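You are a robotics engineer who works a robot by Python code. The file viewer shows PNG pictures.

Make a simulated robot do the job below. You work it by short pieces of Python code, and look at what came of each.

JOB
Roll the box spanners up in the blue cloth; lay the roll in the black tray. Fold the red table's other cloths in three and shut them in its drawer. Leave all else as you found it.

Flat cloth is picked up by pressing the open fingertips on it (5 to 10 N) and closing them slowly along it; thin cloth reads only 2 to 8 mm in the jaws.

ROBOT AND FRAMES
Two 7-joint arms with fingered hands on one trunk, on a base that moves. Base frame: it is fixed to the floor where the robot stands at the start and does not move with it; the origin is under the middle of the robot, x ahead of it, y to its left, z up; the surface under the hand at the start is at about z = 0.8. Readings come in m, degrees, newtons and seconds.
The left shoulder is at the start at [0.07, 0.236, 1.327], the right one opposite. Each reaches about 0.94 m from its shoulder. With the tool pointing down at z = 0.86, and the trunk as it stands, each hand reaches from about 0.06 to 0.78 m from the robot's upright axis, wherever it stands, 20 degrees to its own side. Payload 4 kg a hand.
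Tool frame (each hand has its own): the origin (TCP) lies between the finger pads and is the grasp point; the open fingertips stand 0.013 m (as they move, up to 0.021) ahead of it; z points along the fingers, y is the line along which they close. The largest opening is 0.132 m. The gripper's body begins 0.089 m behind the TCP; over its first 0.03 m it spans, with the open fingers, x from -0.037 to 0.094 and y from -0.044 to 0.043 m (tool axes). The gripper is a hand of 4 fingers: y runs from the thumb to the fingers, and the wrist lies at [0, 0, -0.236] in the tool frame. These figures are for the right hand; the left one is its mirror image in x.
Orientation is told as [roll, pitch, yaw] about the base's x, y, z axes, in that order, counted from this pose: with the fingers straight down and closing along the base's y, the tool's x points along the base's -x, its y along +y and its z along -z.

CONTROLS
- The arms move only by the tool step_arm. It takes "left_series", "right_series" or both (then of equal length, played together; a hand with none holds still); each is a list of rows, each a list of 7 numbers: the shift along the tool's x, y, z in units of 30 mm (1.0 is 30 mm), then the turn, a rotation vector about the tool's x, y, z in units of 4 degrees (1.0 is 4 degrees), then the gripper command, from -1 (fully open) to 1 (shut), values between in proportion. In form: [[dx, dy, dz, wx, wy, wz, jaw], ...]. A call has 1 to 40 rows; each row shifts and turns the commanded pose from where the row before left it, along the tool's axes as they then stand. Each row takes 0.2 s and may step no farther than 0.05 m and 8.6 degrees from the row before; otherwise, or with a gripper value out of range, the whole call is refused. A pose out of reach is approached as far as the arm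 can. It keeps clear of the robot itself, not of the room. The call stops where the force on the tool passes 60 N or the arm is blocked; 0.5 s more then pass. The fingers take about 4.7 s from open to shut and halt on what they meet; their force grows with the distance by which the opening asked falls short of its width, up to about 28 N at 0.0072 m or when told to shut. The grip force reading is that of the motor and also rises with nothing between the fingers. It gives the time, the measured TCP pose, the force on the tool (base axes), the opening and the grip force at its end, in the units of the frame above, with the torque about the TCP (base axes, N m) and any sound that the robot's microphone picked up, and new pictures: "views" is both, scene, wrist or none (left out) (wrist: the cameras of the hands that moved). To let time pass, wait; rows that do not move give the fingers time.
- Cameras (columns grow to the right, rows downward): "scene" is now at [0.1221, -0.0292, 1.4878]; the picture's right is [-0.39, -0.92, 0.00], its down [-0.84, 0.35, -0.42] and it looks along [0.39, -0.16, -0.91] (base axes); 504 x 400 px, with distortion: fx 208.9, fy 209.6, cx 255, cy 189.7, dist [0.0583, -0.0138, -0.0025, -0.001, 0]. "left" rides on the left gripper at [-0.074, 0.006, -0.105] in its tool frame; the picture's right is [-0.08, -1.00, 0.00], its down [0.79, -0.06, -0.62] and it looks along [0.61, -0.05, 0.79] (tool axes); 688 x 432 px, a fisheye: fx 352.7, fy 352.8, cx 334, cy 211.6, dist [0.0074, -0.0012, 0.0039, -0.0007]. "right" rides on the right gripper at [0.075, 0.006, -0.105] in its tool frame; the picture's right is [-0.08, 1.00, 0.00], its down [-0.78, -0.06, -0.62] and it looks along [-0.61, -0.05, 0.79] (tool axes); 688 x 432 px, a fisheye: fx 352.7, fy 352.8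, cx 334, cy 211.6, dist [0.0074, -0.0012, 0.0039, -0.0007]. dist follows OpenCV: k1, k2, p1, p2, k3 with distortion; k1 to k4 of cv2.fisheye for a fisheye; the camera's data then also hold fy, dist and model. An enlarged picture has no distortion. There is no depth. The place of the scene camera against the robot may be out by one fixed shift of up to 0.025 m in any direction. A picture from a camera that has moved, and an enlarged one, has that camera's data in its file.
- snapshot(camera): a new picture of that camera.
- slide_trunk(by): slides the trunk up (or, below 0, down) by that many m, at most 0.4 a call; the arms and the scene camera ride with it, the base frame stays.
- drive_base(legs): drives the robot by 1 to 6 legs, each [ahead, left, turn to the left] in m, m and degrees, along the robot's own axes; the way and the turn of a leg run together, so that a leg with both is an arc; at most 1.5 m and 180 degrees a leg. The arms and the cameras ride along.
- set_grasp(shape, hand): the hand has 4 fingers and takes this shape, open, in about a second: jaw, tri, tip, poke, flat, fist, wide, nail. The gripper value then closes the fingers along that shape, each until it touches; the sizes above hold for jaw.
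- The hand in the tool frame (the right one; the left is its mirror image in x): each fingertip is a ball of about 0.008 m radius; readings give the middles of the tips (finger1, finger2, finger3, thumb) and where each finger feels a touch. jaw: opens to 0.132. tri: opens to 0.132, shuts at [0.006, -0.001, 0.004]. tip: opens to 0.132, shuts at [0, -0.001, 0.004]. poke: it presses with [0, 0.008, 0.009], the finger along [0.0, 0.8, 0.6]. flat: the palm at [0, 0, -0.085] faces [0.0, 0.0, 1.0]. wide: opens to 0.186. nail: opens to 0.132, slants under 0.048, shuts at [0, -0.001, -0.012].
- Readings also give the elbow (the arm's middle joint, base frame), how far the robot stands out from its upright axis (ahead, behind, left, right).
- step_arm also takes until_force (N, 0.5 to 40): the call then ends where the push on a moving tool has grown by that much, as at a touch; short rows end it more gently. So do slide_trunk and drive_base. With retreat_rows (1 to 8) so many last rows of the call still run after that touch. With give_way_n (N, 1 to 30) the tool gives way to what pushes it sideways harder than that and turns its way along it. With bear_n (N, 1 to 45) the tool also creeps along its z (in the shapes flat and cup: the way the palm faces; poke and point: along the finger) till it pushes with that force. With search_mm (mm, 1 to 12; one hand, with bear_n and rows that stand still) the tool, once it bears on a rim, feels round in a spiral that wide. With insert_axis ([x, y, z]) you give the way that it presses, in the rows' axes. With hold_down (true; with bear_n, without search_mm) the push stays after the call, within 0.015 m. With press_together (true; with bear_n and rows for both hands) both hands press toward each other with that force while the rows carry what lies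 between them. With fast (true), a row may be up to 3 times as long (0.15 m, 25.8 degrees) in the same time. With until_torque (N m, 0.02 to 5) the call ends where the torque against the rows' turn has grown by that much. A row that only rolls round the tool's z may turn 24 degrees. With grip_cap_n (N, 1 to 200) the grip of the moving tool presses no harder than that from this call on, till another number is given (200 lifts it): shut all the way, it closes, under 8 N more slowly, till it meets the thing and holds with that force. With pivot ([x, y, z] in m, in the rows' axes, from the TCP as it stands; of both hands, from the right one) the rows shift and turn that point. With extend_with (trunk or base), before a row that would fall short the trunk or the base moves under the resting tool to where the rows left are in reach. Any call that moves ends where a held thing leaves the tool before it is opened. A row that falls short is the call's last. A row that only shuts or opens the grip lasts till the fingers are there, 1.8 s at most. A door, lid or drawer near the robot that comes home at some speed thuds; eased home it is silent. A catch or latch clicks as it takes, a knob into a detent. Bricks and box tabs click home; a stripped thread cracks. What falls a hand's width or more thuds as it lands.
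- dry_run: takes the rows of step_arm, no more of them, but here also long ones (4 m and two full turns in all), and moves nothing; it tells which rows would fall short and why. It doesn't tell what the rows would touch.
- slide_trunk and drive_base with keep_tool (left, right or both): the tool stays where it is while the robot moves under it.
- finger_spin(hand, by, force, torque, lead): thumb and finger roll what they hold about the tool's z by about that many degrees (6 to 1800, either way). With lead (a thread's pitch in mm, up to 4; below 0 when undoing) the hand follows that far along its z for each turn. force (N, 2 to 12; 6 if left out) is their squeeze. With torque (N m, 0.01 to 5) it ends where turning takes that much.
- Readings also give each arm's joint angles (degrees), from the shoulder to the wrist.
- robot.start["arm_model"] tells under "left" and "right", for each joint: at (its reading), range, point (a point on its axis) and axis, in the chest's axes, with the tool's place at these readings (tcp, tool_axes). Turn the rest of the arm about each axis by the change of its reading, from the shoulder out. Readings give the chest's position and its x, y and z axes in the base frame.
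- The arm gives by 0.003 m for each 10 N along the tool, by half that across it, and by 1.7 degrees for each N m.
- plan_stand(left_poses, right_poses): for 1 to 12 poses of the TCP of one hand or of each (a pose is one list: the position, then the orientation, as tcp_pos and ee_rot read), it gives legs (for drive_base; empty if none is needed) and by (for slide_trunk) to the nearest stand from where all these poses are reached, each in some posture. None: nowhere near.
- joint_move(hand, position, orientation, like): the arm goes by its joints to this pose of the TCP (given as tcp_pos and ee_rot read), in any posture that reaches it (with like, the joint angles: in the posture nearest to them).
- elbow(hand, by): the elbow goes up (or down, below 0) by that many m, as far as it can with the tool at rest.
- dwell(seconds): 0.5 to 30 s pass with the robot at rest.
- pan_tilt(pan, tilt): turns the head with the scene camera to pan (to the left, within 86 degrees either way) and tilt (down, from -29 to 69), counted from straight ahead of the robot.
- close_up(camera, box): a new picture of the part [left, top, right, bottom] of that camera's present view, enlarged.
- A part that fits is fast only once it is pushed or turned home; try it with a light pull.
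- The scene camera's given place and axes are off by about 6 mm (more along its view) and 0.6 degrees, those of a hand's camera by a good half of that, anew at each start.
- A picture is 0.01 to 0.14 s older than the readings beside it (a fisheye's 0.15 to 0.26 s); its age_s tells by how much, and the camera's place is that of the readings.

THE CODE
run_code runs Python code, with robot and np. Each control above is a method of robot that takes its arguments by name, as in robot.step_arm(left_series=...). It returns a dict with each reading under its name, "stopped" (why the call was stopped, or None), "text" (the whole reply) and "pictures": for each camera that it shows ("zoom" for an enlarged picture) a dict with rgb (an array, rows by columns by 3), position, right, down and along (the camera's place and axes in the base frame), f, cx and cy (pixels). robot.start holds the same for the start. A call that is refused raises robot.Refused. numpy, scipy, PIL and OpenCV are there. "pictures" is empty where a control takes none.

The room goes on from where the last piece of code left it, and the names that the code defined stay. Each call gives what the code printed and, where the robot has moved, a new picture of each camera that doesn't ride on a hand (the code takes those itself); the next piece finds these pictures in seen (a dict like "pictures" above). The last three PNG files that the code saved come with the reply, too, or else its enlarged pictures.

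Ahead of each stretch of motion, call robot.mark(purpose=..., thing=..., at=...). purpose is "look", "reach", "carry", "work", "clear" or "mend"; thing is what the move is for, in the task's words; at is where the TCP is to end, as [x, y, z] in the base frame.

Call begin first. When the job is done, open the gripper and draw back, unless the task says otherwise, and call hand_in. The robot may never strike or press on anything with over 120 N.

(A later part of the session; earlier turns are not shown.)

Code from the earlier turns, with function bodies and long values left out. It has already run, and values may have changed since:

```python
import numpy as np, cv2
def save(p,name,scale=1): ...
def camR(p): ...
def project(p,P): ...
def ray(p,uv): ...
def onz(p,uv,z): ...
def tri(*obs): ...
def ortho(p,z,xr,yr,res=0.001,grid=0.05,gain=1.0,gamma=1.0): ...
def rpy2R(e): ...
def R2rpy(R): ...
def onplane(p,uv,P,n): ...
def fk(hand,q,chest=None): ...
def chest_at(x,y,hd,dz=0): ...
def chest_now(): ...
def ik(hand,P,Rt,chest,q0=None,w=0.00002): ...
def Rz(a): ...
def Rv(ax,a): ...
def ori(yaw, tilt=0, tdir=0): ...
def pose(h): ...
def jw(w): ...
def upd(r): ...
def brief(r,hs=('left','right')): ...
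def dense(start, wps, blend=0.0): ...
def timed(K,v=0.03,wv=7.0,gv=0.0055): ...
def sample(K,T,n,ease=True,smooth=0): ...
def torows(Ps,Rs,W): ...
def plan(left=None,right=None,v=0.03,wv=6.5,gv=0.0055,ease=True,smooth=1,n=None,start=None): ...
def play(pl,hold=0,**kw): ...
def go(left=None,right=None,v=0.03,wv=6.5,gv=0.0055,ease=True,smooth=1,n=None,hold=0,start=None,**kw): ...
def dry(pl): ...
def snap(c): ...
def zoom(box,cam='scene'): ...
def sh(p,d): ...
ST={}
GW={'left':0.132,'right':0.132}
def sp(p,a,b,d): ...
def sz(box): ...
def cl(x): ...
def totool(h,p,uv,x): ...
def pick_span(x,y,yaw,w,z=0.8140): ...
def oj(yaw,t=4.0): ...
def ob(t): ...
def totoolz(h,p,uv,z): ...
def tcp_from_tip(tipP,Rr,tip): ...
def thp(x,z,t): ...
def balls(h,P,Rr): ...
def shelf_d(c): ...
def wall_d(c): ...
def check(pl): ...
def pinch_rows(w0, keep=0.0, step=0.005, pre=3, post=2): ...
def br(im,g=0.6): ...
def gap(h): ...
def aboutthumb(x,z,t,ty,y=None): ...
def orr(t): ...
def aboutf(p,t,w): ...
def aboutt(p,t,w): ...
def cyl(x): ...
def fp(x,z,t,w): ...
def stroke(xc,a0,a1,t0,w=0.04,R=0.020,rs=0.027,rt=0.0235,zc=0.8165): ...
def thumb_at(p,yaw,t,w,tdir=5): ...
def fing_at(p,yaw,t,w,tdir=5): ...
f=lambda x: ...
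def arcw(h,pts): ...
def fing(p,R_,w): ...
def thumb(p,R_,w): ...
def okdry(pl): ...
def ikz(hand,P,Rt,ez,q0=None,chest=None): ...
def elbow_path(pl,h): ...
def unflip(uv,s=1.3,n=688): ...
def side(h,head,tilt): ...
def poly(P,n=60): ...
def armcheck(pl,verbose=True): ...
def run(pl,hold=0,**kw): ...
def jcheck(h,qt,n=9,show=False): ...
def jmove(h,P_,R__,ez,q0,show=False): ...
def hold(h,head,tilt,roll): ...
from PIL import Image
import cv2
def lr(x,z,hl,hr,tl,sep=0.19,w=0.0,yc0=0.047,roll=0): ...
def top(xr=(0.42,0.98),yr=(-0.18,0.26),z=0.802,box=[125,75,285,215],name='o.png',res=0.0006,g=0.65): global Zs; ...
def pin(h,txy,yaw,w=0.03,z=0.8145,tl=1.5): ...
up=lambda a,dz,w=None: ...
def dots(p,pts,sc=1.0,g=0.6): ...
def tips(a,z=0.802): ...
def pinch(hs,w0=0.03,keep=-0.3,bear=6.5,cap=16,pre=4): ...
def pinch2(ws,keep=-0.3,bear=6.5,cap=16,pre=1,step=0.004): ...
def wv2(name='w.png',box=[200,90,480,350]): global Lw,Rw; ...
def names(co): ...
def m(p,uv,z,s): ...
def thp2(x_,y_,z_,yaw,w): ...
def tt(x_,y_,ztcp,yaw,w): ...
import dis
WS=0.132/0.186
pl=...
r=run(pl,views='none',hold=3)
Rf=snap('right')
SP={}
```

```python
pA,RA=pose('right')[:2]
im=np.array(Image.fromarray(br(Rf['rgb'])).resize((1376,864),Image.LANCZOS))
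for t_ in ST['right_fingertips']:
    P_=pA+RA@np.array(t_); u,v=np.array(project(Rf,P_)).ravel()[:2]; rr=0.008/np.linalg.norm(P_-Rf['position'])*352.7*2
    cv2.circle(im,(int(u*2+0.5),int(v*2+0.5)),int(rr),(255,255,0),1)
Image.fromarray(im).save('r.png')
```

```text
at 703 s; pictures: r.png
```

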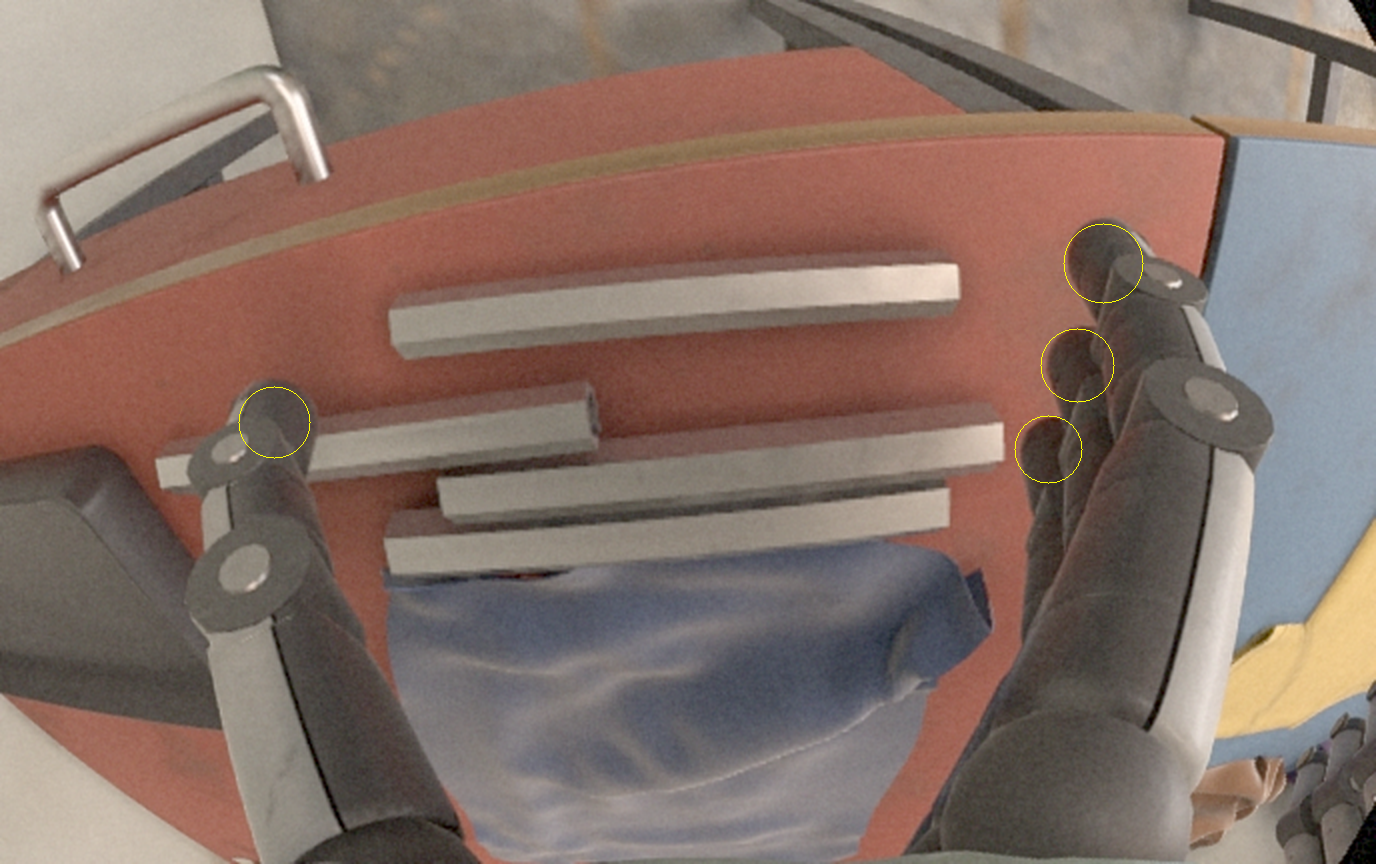

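```python
robot.mark(purpose='reach',thing='box spanner',at=[0.4495,0.050,0.815])
pl=plan(right=[(np.array([0.449,0.050,0.8155]),ori(2.0,0.6,92),0.138*WS)],v=0.012); r=run(pl,views='none',hold=3); brief(r,('right',)); print(ST['right_fingertips'])
Rf=snap('right'); Image.fromarray(br(Rf['rgb'])).resize((1376,864),Image.LANCZOS).save('r.png')
```

```text
rows 4 clear: shelf 0.305 wall 0.468 hands 0.165
right arm clear: shelf 0.266 wall 0.192 table 0.157 q [  76.   12. -108.   91.  -68.  -14.   82.]
t 704.9 stopped: None
right p [0.4486, 0.0498, 0.816] rot [0.1, 0.2, 1.9] F [0.7, 0.2, 1.2] w 0.1368 gf 0.0 elb [0.4329, -0.2139, 1.234] q [76.2, 11.7, -108.2, 91.4, -69.1, -14.1, 82.7]
  | left_mean force: [0.03, 0.88, -1.06]
  | right_mean force: [0.65, -0.01, 1.0]
  | right joints allow a turn about the tool's z of: [90.0, -270.0]
  | stops so far: 1
[[0.0229, 0.0769, 0.0046], [0.0003, 0.0772, 0.0042], [-0.0234, 0.0765, 0.0039], [-0.0008, -0.0786, 0.0021]]
at 705 s; pictures: scene, r.png
```

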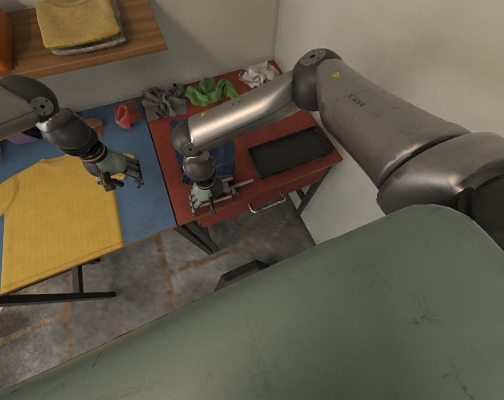

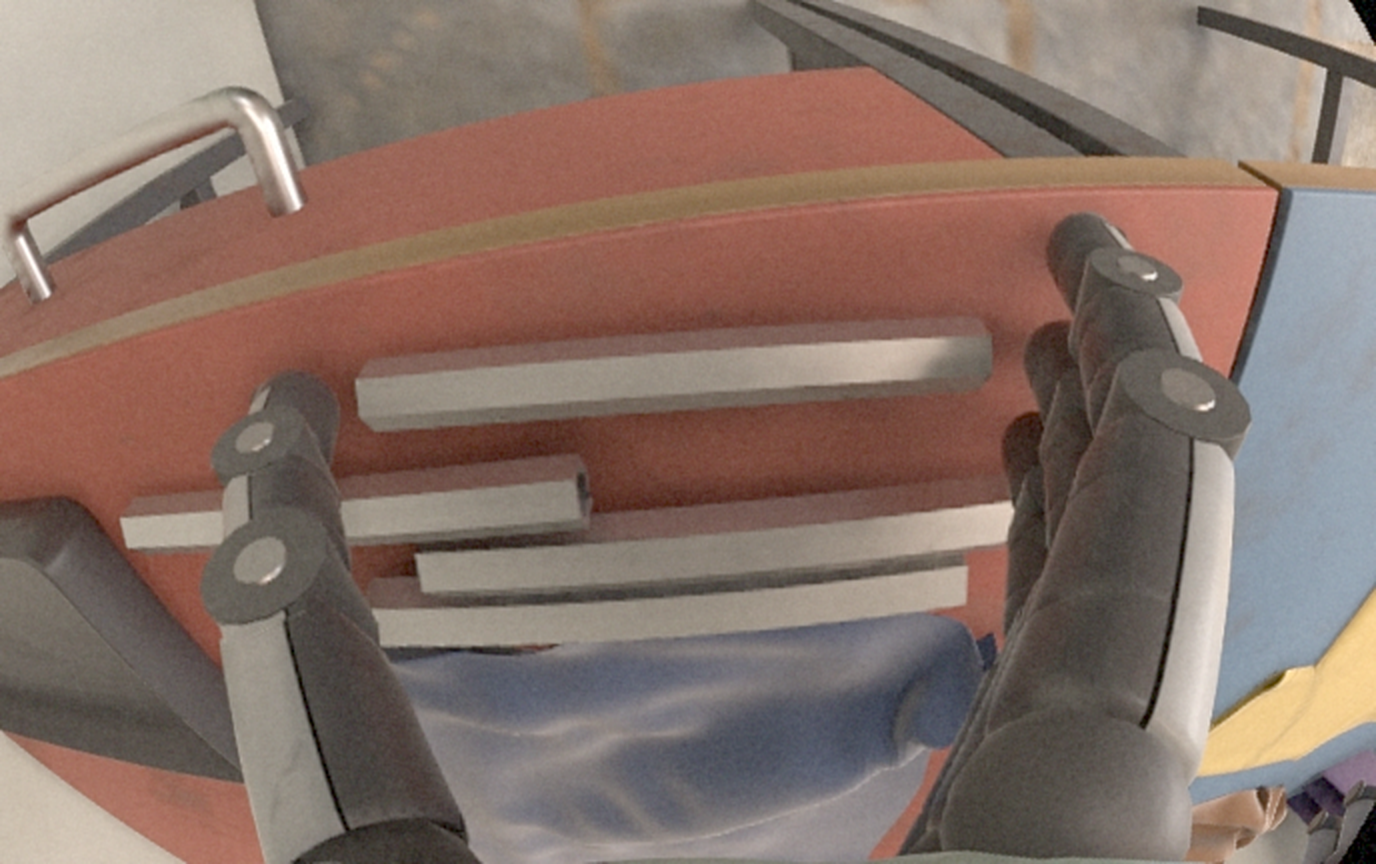

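```python
Rs=ori(2.0,1.0,92)
pl=plan(right=[(np.array([0.451,0.0495,0.8135]),Rs,0.132*WS),(np.array([0.451,0.0495,0.8135]),Rs,0.114*WS)],v=0.01,gv=0.004); r=run(pl,views='none',hold=3,grip_cap_n=10); brief(r,('right',)); print(ST['right_fingertips'])
robot.mark(purpose='carry',thing='box spanner',at=[0.665,0.035,0.816])
pl=plan(right=[(np.array([0.452,0.0495,0.845]),Rs,0.114*WS)],v=0.012); r=run(pl,views='none',hold=1); brief(r,('right',)); print(ST['right_fingertips'])
Rf=snap('right'); Image.fromarray(br(Rf['rgb'])).resize((1376,864),Image.LANCZOS).save('r.png')
```

```text
rows 7 clear: shelf 0.310 wall 0.467 hands 0.166
right arm clear: shelf 0.265 wall 0.192 table 0.155 q [  76.   12. -108.   91.  -68.  -14.   81.]
t 707.6 stopped: None
right p [0.451, 0.0487, 0.8138] rot [0.7, -0.2, 1.9] F [0.7, -1.1, 2.9] w 0.1181 gf 10.0 elb [0.4332, -0.2181, 1.2331] q [76.0, 12.3, -108.3, 91.5, -68.2, -14.5, 81.9]
  | left_mean force: [0.09, 0.85, -1.04]
  | right_mean force: [0.5, -1.14, 3.32]
  | right_touch: [-, [0.0004, 0.0647, 0.0035], -, [0.0001, -0.064, 0.0054]]
  | right joints allow a turn about the tool's z of: [100.0, -270.0]
  | stops so far: 1
[[0.0239, 0.0608, 0.0071], [0.0005, 0.0702, 0.0051], [-0.023, 0.0617, 0.0067], [-0.0005, -0.0688, 0.0048]]
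rows 5 clear: shelf 0.305 wall 0.466 hands 0.164
right arm clear: shelf 0.265 wall 0.186 table 0.155 q [  79.   13. -106.   94.  -71.  -12.   84.]
t 709.3 stopped: None
right p [0.4519, 0.0494, 0.8441] rot [1.6, -0.3, 1.9] F [0.5, 0.2, 0.0] w 0.1159 gf 4.1 elb [0.4359, -0.2281, 1.2489] q [78.4, 14.0, -105.9, 95.6, -70.7, -13.4, 84.1]
  | right_touch: [-, [-0.0003, 0.0646, 0.0026], -, [0.0001, -0.0603, 0.0013]]
  | right joints allow a turn about the tool's z of: [90.0, -270.0]
  | stops so far: 1
[[0.0231, 0.0637, 0.0061], [0.0005, 0.0702, 0.0051], [-0.0232, 0.0645, 0.0056], [0.0004, -0.0685, 0.0031]]
at 709 s; pictures: scene, r.png
```

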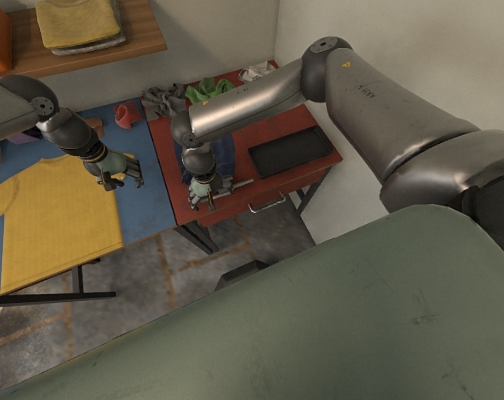

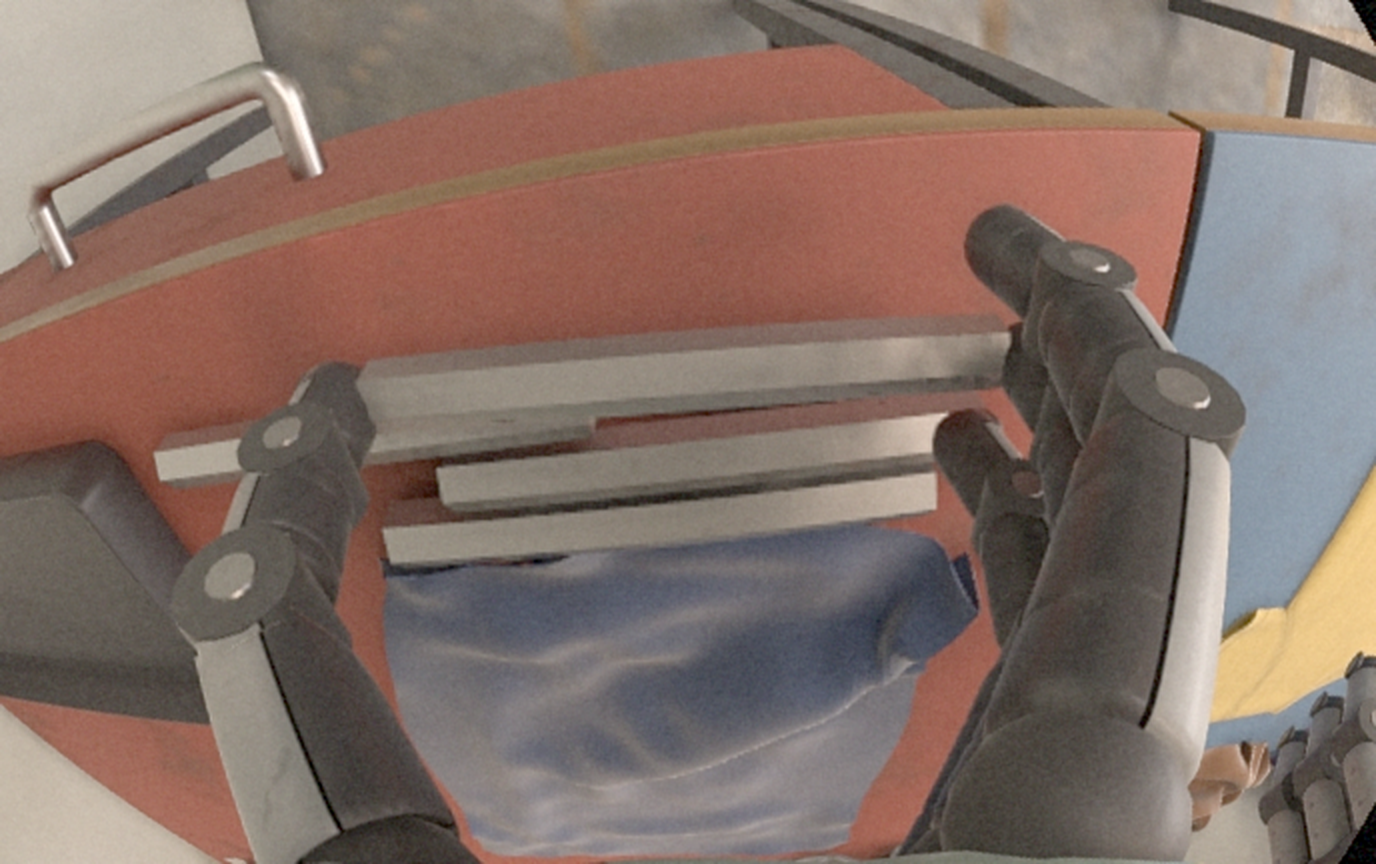

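```python
def place_span(x_,y_,L_,z_=0.8155,yaw=-1.5,wg=None):
    Rs=ori(yaw,1.0,yaw+90); wg=wg or (L_-0.010)*WS
    pl=plan(right=[(np.array([x_-0.03,y_,0.848]),Rs,wg),(np.array([x_,y_,0.832]),Rs,wg),(np.array([x_,y_,z_]),Rs,wg)],v=0.022); r=run(pl,views='none',hold=1); brief(r,('right',))
    return r
robot.mark(purpose='carry',thing='box spanner',at=[0.652,0.028,0.8155])
r=place_span(0.652,0.028,0.124)
r=upd(robot.dwell(seconds=0.5)); print(ST['right_force'])
Rf=snap('right'); Image.fromarray(br(Rf['rgb'])).resize((1376,864),Image.LANCZOS).save('r.png')
```

```text
rows 13 clear: shelf 0.117 wall 0.359 hands 0.160
right arm clear: shelf 0.100 wall 0.183 table 0.157 q [  77.   -5. -118.   32.  -64.   15.   51.]
t 713.2 stopped: None
right p [0.6518, 0.0278, 0.8147] rot [0.9, -0.1, -1.3] F [0.9, 0.2, 1.4] w 0.1141 gf 0.6 elb [0.423, -0.122, 1.236] q [76.8, -3.8, -113.5, 33.4, -65.2, 11.2, 49.0]
  | right_touch: [-, [-0.0004, 0.0642, 0.0015], -, [0.0, -0.0608, 0.0002]]
  | right joints allow a turn about the tool's z of: [160.0, -250.0]
  | stops so far: 1
[0.8, 0.2, 1.5]
at 714 s; pictures: scene, r.png
```

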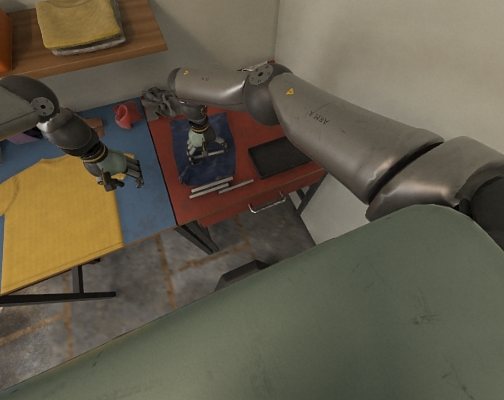

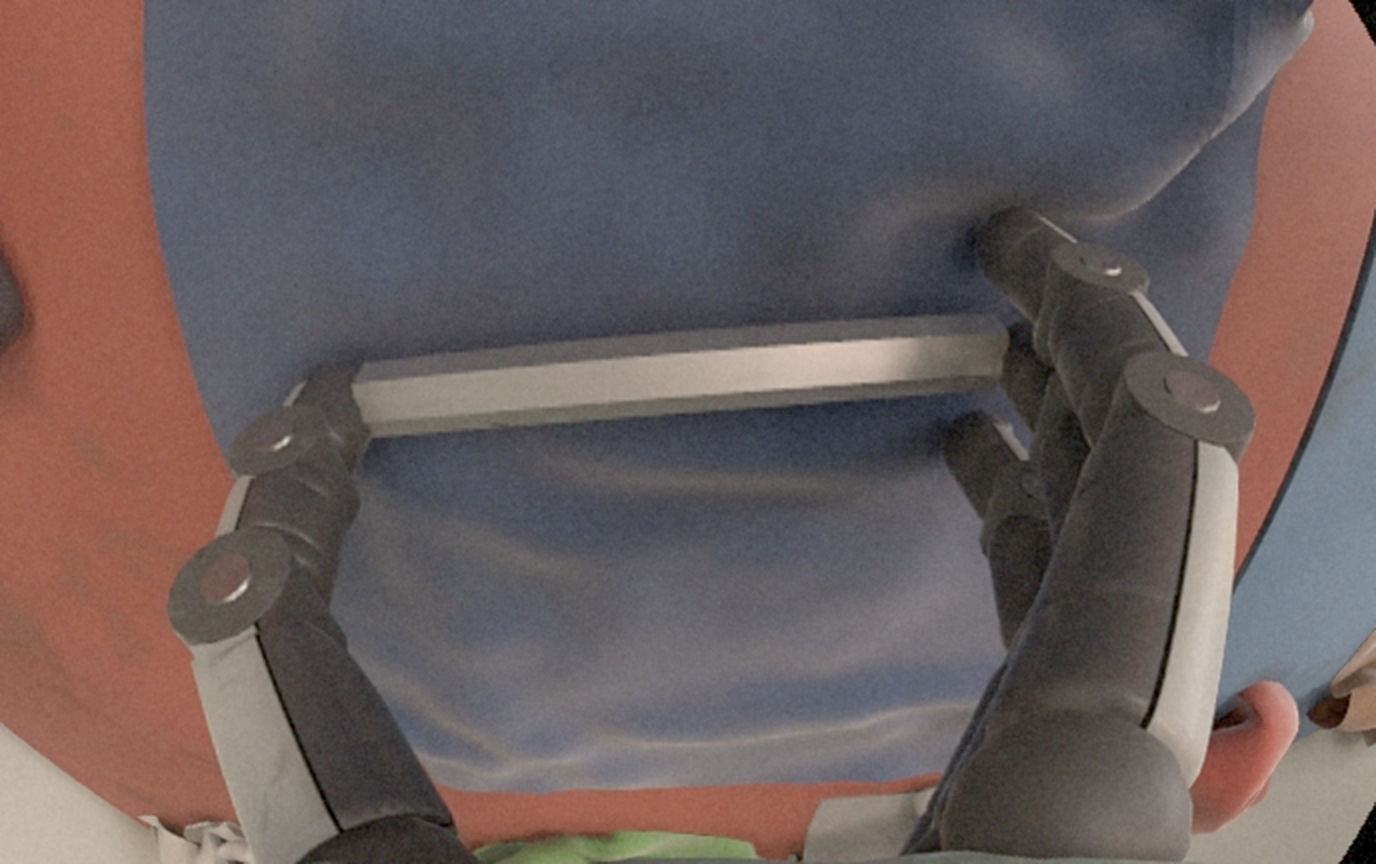

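```python
Rs=ori(-1.5,1.0,88.5)
robot.mark(purpose='clear',thing='box spanner',at=[0.62,0.03,0.85])
pl=plan(right=[(np.array([0.652,0.028,0.8165]),Rs,0.136*WS),(np.array([0.645,0.029,0.845]),Rs,0.15*WS),(np.array([0.516,0.046,0.85]),ori(4.2,1.0,94),0.178*WS)],v=0.03,gv=0.004); r=run(pl,views='none')
robot.mark(purpose='reach',thing='box spanner',at=[0.516,0.046,0.85])
r=upd(robot.drive_base(legs=[[0.10,0,0]],keep_tool='both')); brief(r); print(ST['robot x, y, heading'],ST['right_fingertips'])
Rf=snap('right'); Image.fromarray(br(Rf['rgb'])).resize((1376,864),Image.LANCZOS).save('r.png')
```

```text
rows 14 clear: shelf 0.117 wall 0.359 hands 0.154
right arm clear: shelf 0.097 wall 0.195 table 0.156 q [  80.   12. -106.   82.  -70.   -7.   71.]
t 720.7 stopped: None
left p [0.5499, 0.2846, 0.9003] rot [-0.1, -0.2, -177.0] F [0.1, 1.1, -1.2] w 0.0292 gf 0.0 elb [0.4061, 0.5141, 1.2951] q [85.0, 43.1, -104.1, 109.1, -74.6, -9.2, 63.0]
right p [0.5164, 0.0465, 0.8509] rot [0.9, 0.0, 3.9] F [0.5, 0.2, 0.5] w 0.1778 gf 0.1 elb [0.5351, -0.2279, 1.2491] q [78.5, 15.6, -106.3, 103.3, -72.6, -15.4, 88.2]
  | stops so far: 1
[0.1028, 0.0308, 5.3] [[0.0222, 0.098, -0.0104], [0.0, 0.096, -0.0091], [-0.0229, 0.0971, -0.0101], [0.0006, -0.0992, -0.0133]]
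at 721 s; pictures: scene, r.png
```

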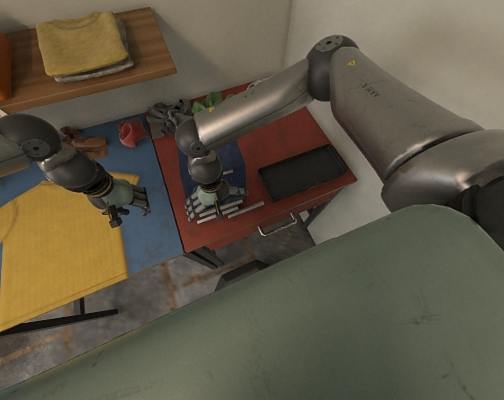

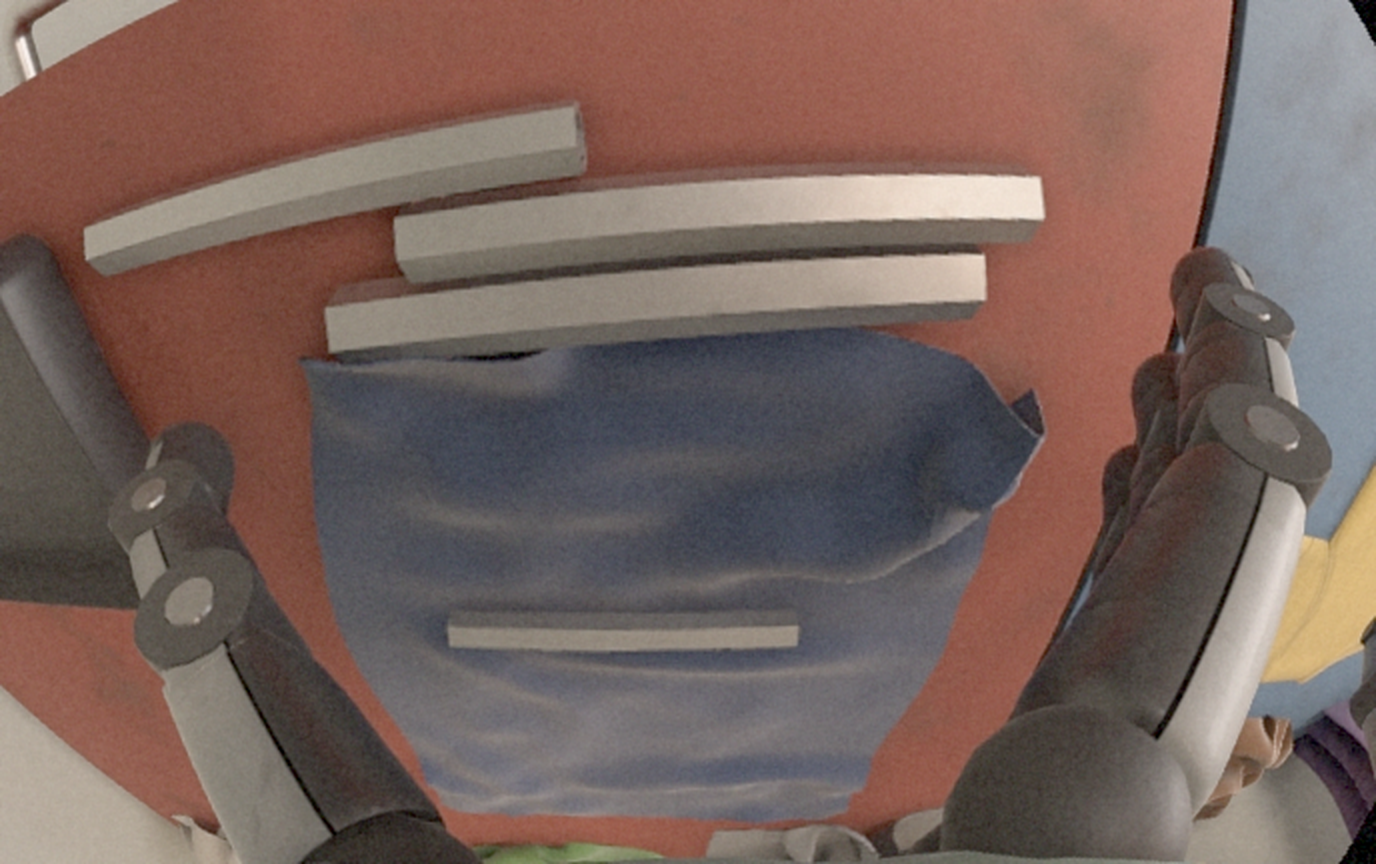

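```python
for nm,z_,e in (('12',0.8145,((448,626),(449,647),(798,626),(798,645))),('14',0.815,((84,228),(86,263),(574,109),(578,146))),('16',0.817,((394,217),(396,257),(1041,176),(1045,219))),('19',0.8195,((326,308),(330,353),(984,254),(986,299)))):
    P4=np.array([m(Rf,uv,z_,2) for uv in e]); a_=P4[:2].mean(0); b_=P4[2:].mean(0); d_=b_-a_
    SP[nm]=((a_+b_)/2,np.linalg.norm(d_),np.degrees(np.arctan2(-d_[0],d_[1]))); print(nm,f(a_),f(b_),f(SP[nm][0]),round(SP[nm][1],4),round(SP[nm][2],1))
print('tray',f(m(Rf,(15,250),0.825,2)),f(m(Rf,(120,500),0.825,2)))
print('cloth',[f(m(Rf,uv,0.803,2)) for uv in ((303,358),(320,560),(360,670),(445,810),(848,810),(940,650),(990,520),(1035,392),(850,330))])
```

```text
12 [0.6482, -0.0343, 0.8145] [0.6491, 0.0909, 0.8145] [0.6487, 0.0283, 0.8145] 0.1252 -0.4
14 [0.4886, -0.1078, 0.815] [0.4764, 0.0285, 0.815] [0.4825, -0.0397, 0.815] 0.1368 5.1
16 [0.4973, -0.0133, 0.817] [0.4881, 0.1314, 0.817] [0.4927, 0.059, 0.817] 0.145 3.6
19 [0.5186, -0.035, 0.8195] [0.5078, 0.1193, 0.8195] [0.5132, 0.0421, 0.8195] 0.1546 4.0
tray [0.4821, -0.1256, 0.825] [0.5718, -0.1336, 0.825]
cloth [[0.536, -0.0552, 0.803], [0.621, -0.0801, 0.803], [0.695, -0.0902, 0.803], [0.863, -0.0962, 0.803], [0.8686, 0.1539, 0.803], [0.6849, 0.1586, 0.803], [0.606, 0.1553, 0.803], [0.5525, 0.1545, 0.803], [0.5322, 0.0933, 0.803]]
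at 721 s; pictures: none, as the robot has not moved
```

```python
Rs=ori(4.0,1.0,94)
robot.mark(purpose='reach',thing='box spanner',at=[0.517,0.043,0.812])
pl=plan(right=[(np.array([0.5167,0.046,0.83]),Rs,0.172*WS),(np.array([0.5167,0.046,0.8115]),Rs,0.170*WS)],v=0.015); r=run(pl,views='none',hold=1); brief(r,('right',))
assert ST['right_force'][2]<3
pl=plan(right=[(np.array([0.517,0.043,0.812]),Rs,0.138*WS)],v=0.01,gv=0.004); r=run(pl,views='none',hold=3,grip_cap_n=10); brief(r,('right',)); print(ST['right_fingertips'])
robot.mark(purpose='carry',thing='box spanner',at=[0.633,0.036,0.814])
pl=plan(right=[(np.array([0.516,0.043,0.845]),Rs,0.138*WS)],v=0.012); r=run(pl,views='none',hold=1); brief(r,('right',)); print(ST['right_fingertips'])
Rf=snap('right'); Image.fromarray(br(Rf['rgb'])).resize((1376,864),Image.LANCZOS).save('r.png')
```

```text
rows 5 clear: shelf 0.241 wall 0.457 hands 0.153
right arm clear: shelf 0.194 wall 0.173 table 0.153 q [  75.   15. -109.   98.  -68.  -18.   83.]
t 722.4 stopped: None
right p [0.5161, 0.0462, 0.8115] rot [0.9, 0.1, 3.9] F [0.5, -0.2, 0.8] w 0.1706 gf 0.2 elb [0.5289, -0.224, 1.2259] q [74.6, 14.7, -108.5, 98.6, -68.8, -18.1, 84.1]
  | right joints allow a turn about the tool's z of: [90.0, -270.0]
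  | stops so far: 1
rows 8 clear: shelf 0.246 wall 0.454 hands 0.157
right arm clear: shelf 0.194 wall 0.174 table 0.153 q [  75.   15. -109.   98.  -68.  -18.   83.]
t 726.0 stopped: None
right p [0.5178, 0.0427, 0.8126] rot [1.0, 0.1, 3.9] F [0.4, 0.0, 3.5] w 0.153 gf 10.3 elb [0.529, -0.228, 1.2258] q [74.7, 15.4, -108.4, 98.9, -68.8, -18.0, 83.8]
  | left_mean force: [0.18, 1.12, -1.03]
  | right_mean force: [0.37, 0.19, 3.14]
  | right_touch: [[0.022, 0.0717, -0.002], [-0.0003, 0.0828, -0.0031], -, [0.0002, -0.0715, -0.0071]]
  | right joints allow a turn about the tool's z of: [90.0, -270.0]
  | stops so far: 1
[[0.0222, 0.0812, -0.0005], [-0.0003, 0.089, -0.0043], [-0.0231, 0.0776, 0.0016], [0.0005, -0.0821, -0.0009]]
rows 5 clear: shelf 0.242 wall 0.453 hands 0.158
right arm clear: shelf 0.193 wall 0.169 table 0.154 q [  78.   16. -106.  103.  -72.  -16.   87.]
t 727.6 stopped: None
right p [0.5152, 0.0427, 0.8443] rot [1.2, 0.0, 4.2] F [0.4, 0.2, -0.5] w 0.1534 gf 10.3 elb [0.5331, -0.2329, 1.2432] q [77.3, 16.4, -106.1, 103.4, -72.2, -16.5, 87.0]
  | right_touch: [-, [-0.0002, 0.0832, -0.0031], -, [0.0003, -0.0715, -0.0055]]
  | right joints allow a turn about the tool's z of: [90.0, -270.0]
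  | stops so far: 1
[[0.0234, 0.0793, 0.0021], [-0.0003, 0.089, -0.0043], [-0.0231, 0.0776, 0.0016], [0.0001, -0.0802, -0.0005]]
at 728 s; pictures: scene, r.png
```

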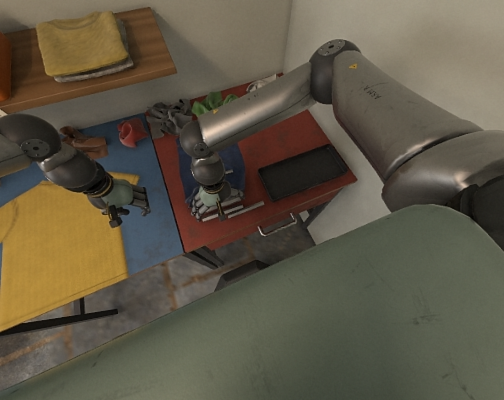

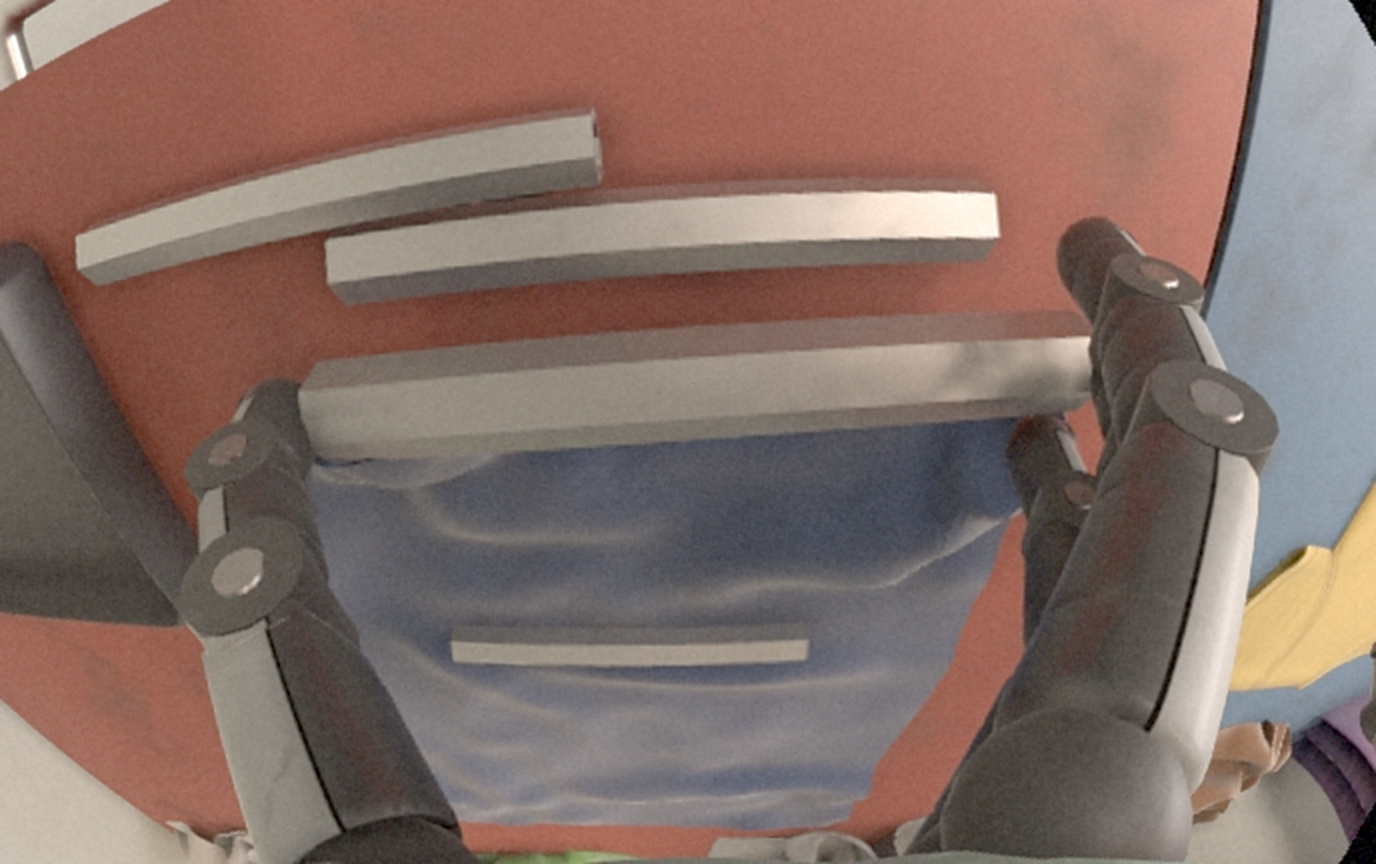

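```python
r=place_span(0.632,0.0305,0.151,z_=0.8145,yaw=-1.0,wg=0.138*WS)
Rs=ori(-1.0,1.0,89)
robot.mark(purpose='reach',thing='box spanner',at=[0.497,0.045,0.812])
pl=plan(right=[(np.array([0.632,0.0305,0.8145]),Rs,0.170*WS),(np.array([0.628,0.031,0.845]),Rs,0.170*WS),(np.array([0.497,0.045,0.845]),ori(4.0,1.0,94),0.165*WS)],v=0.03,gv=0.005); r=run(pl,views='none',hold=2); brief(r,('right',))
Rf=snap('right'); Image.fromarray(br(Rf['rgb'])).resize((1376,864),Image.LANCZOS).save('r.png')
```

```text
rows 9 clear: shelf 0.135 wall 0.379 hands 0.159
right arm clear: shelf 0.097 wall 0.164 table 0.156 q [  77.   14. -107.   77.  -66.   -8.   70.]
t 729.7 stopped: None
right p [0.6324, 0.0304, 0.8153] rot [0.6, -0.3, -1.0] F [1.0, 0.3, 2.4] w 0.1534 gf 9.8 elb [0.5339, -0.217, 1.2409] q [77.2, 13.7, -107.2, 78.4, -66.9, -8.5, 71.1]
  | right_touch: [-, [0.0001, 0.0825, -0.0024], -, [0.0004, -0.0726, -0.0071]]
  | right joints allow a turn about the tool's z of: [110.0, -260.0]
  | stops so far: 1
rows 12 clear: shelf 0.136 wall 0.379 hands 0.158
right arm clear: shelf 0.097 wall 0.167 table 0.156 q [  77.   16. -106.  105.  -73.  -17.   90.]
t 733.0 stopped: None
right p [0.4971, 0.0454, 0.845] rot [1.3, -0.1, 3.8] F [0.7, -0.1, 0.8] w 0.1656 gf 0.0 elb [0.5351, -0.227, 1.2489] q [78.5, 15.4, -108.4, 106.4, -71.0, -17.0, 91.2]
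  | left_mean force: [0.16, 1.1, -1.0]
  | right_mean force: [0.57, -0.22, 1.03]
  | right joints allow a turn about the tool's z of: [80.0, -280.0]
  | stops so far: 1
at 733 s; pictures: scene, r.png
```

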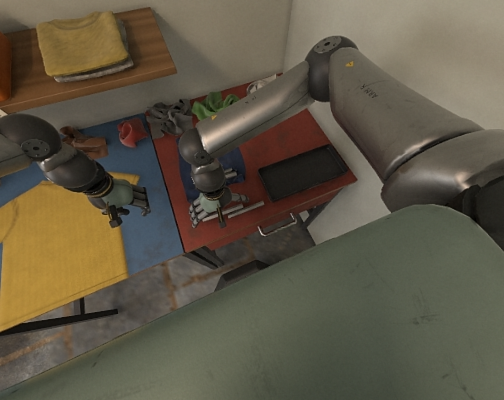

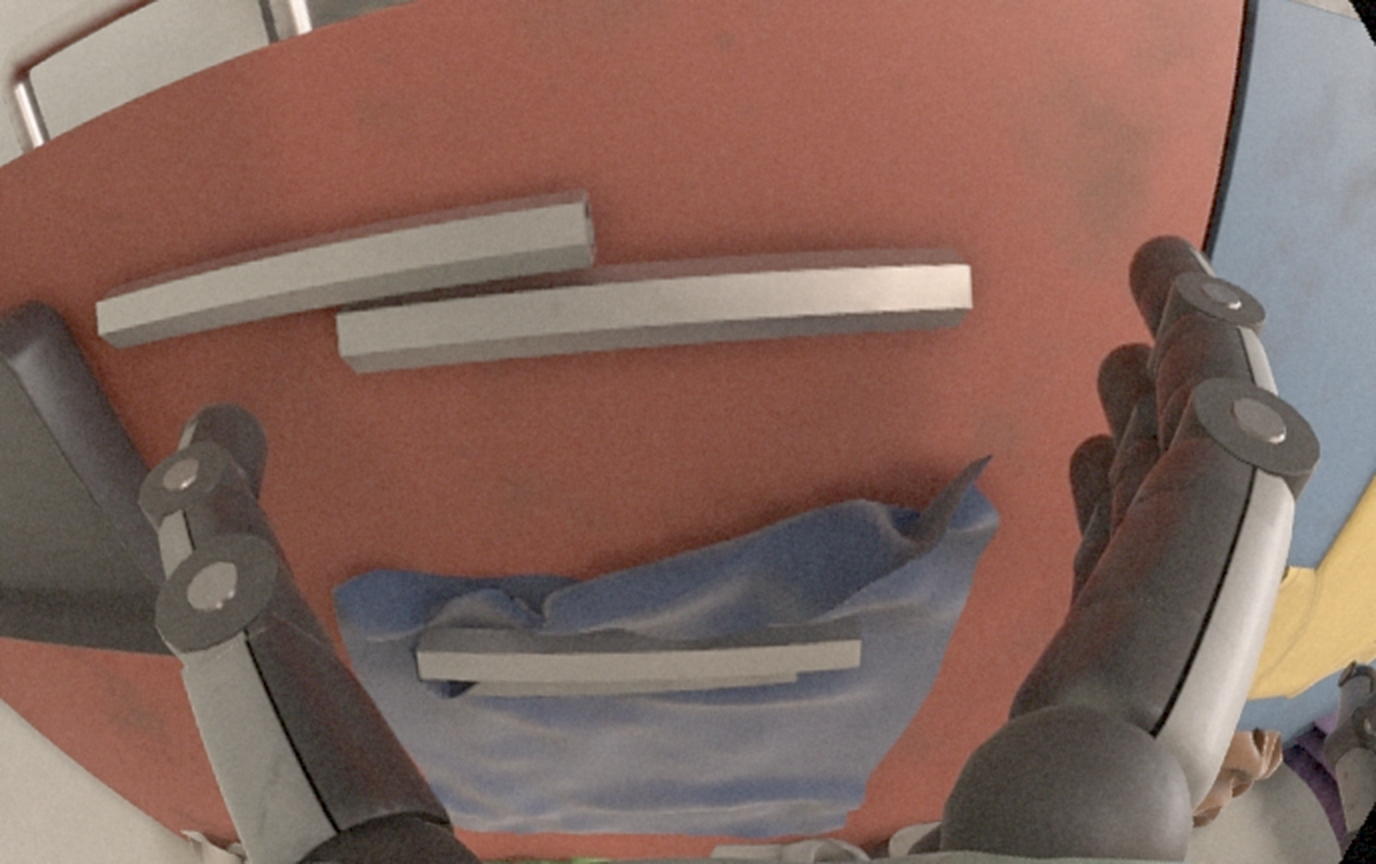

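```python
Rw=zoom([150,210,330,390],'right'); Image.fromarray(br(Rw['rgb'],0.55)).resize((1032,1032),Image.LANCZOS).save('z.png')
Rw2=zoom([330,200,520,390],'right'); Image.fromarray(br(Rw2['rgb'],0.55)).resize((1032,1032),Image.LANCZOS).save('z2.png')
Zs=sz([190,140,275,215]); Image.fromarray(br(Zs['rgb'])).resize((1008,792),Image.LANCZOS).save('s.png')
```

```text
at 733 s; pictures: z.png, z2.png, s.png
```

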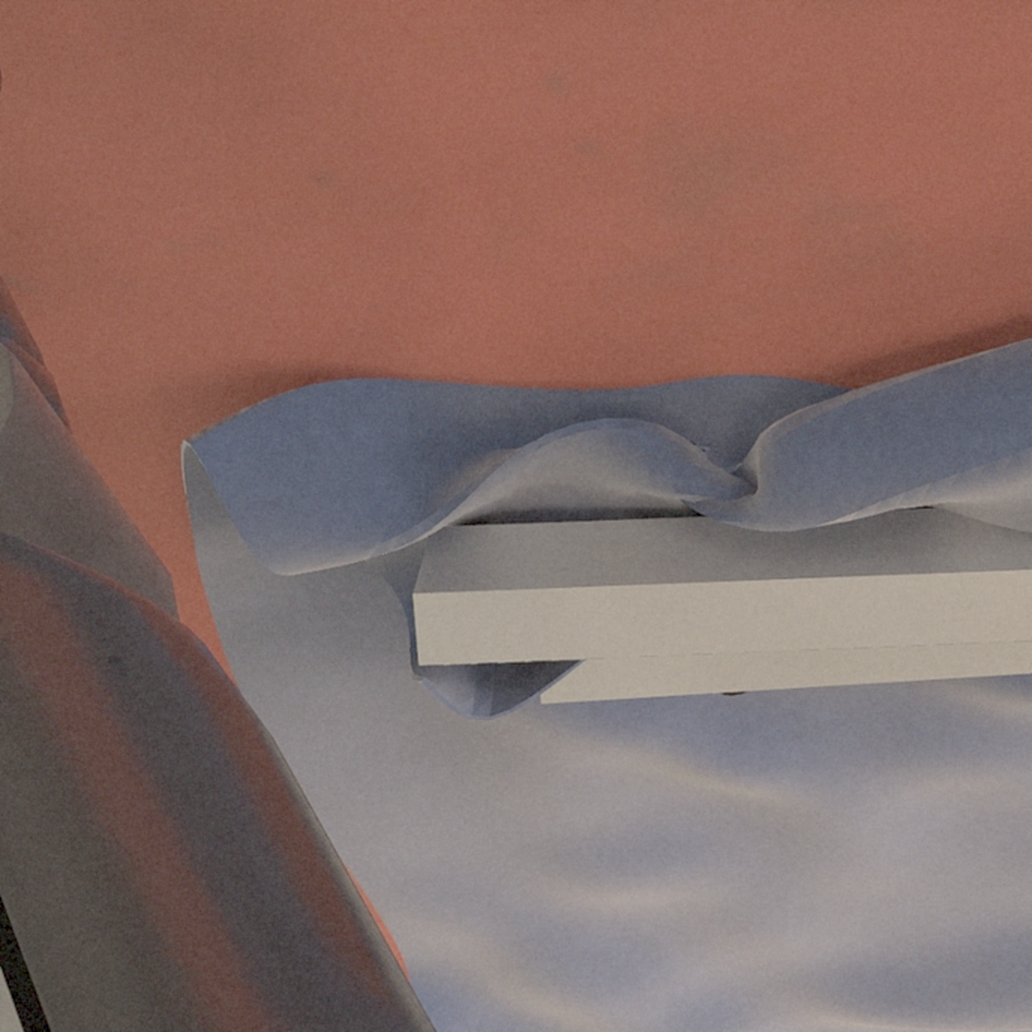

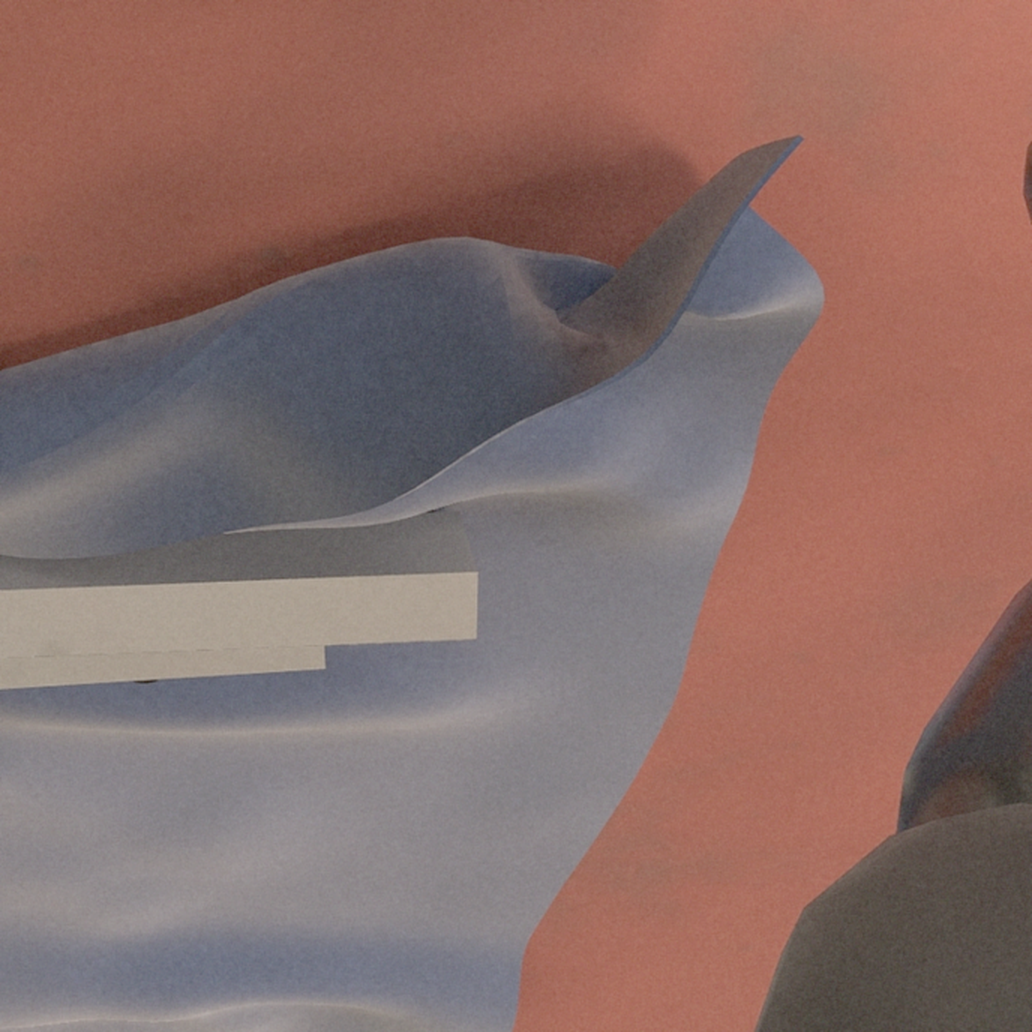

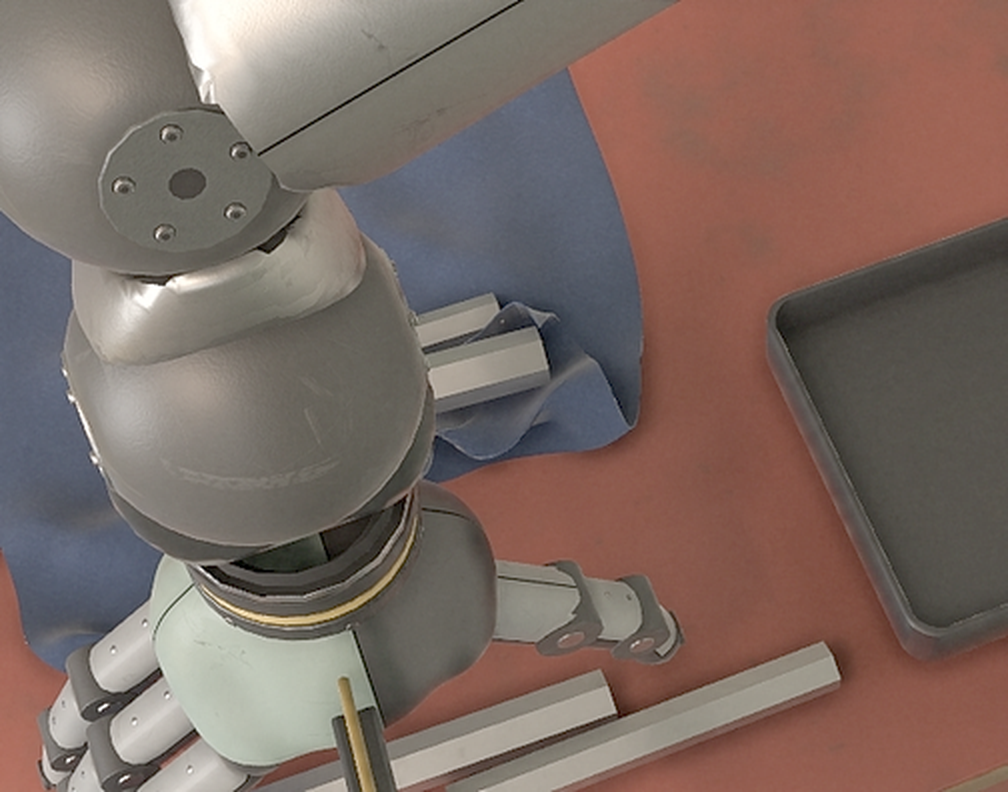

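```python
for nm,z_,e in (('19',0.821,((418,653),(420,678),(859,640),(859,666))),('14',0.815,((97,302),(99,337),(584,204),(588,245))),('16',0.817,((336,314),(340,358),(970,265),(972,308)))):
    P4=np.array([m(Rf,uv,z_,2) for uv in e]); a_=P4[:2].mean(0); b_=P4[2:].mean(0); d_=b_-a_
    SP[nm]=((a_+b_)/2,np.linalg.norm(d_),np.degrees(np.arctan2(-d_[0],d_[1]))); print(nm,f(a_),f(b_),f(SP[nm][0]),round(SP[nm][1],4),round(SP[nm][2],1))
print('12 far top',f(m(Rw,(542,703),0.8145,1.5)),f(m(Rw2,(326,668),0.8145,1.5)))
print('12 scene',f(m(Zs,(493,295),0.8145,2)),f(m(Zs,(498,315),0.8145,2)),'19 scene',f(m(Zs,(540,340),0.821,2)),f(m(Zs,(545,362),0.821,2)))
```

```text
19 [0.63, -0.0444, 0.821] [0.6262, 0.1093, 0.821] [0.6281, 0.0325, 0.821] 0.1538 1.4
14 [0.4885, -0.1074, 0.815] [0.4764, 0.029, 0.815] [0.4825, -0.0392, 0.815] 0.1369 5.1
16 [0.4989, -0.0314, 0.817] [0.4899, 0.1137, 0.817] [0.4944, 0.0412, 0.817] 0.1454 3.5
12 far top [0.6612, -0.0346, 0.8145] [0.653, 0.092, 0.8145]
12 scene [0.6561, -0.025, 0.8145] [0.6478, -0.0246, 0.8145] 19 scene [0.6299, -0.0354, 0.821] [0.6211, -0.0347, 0.821]
at 733 s; pictures: none, as the robot has not moved
```

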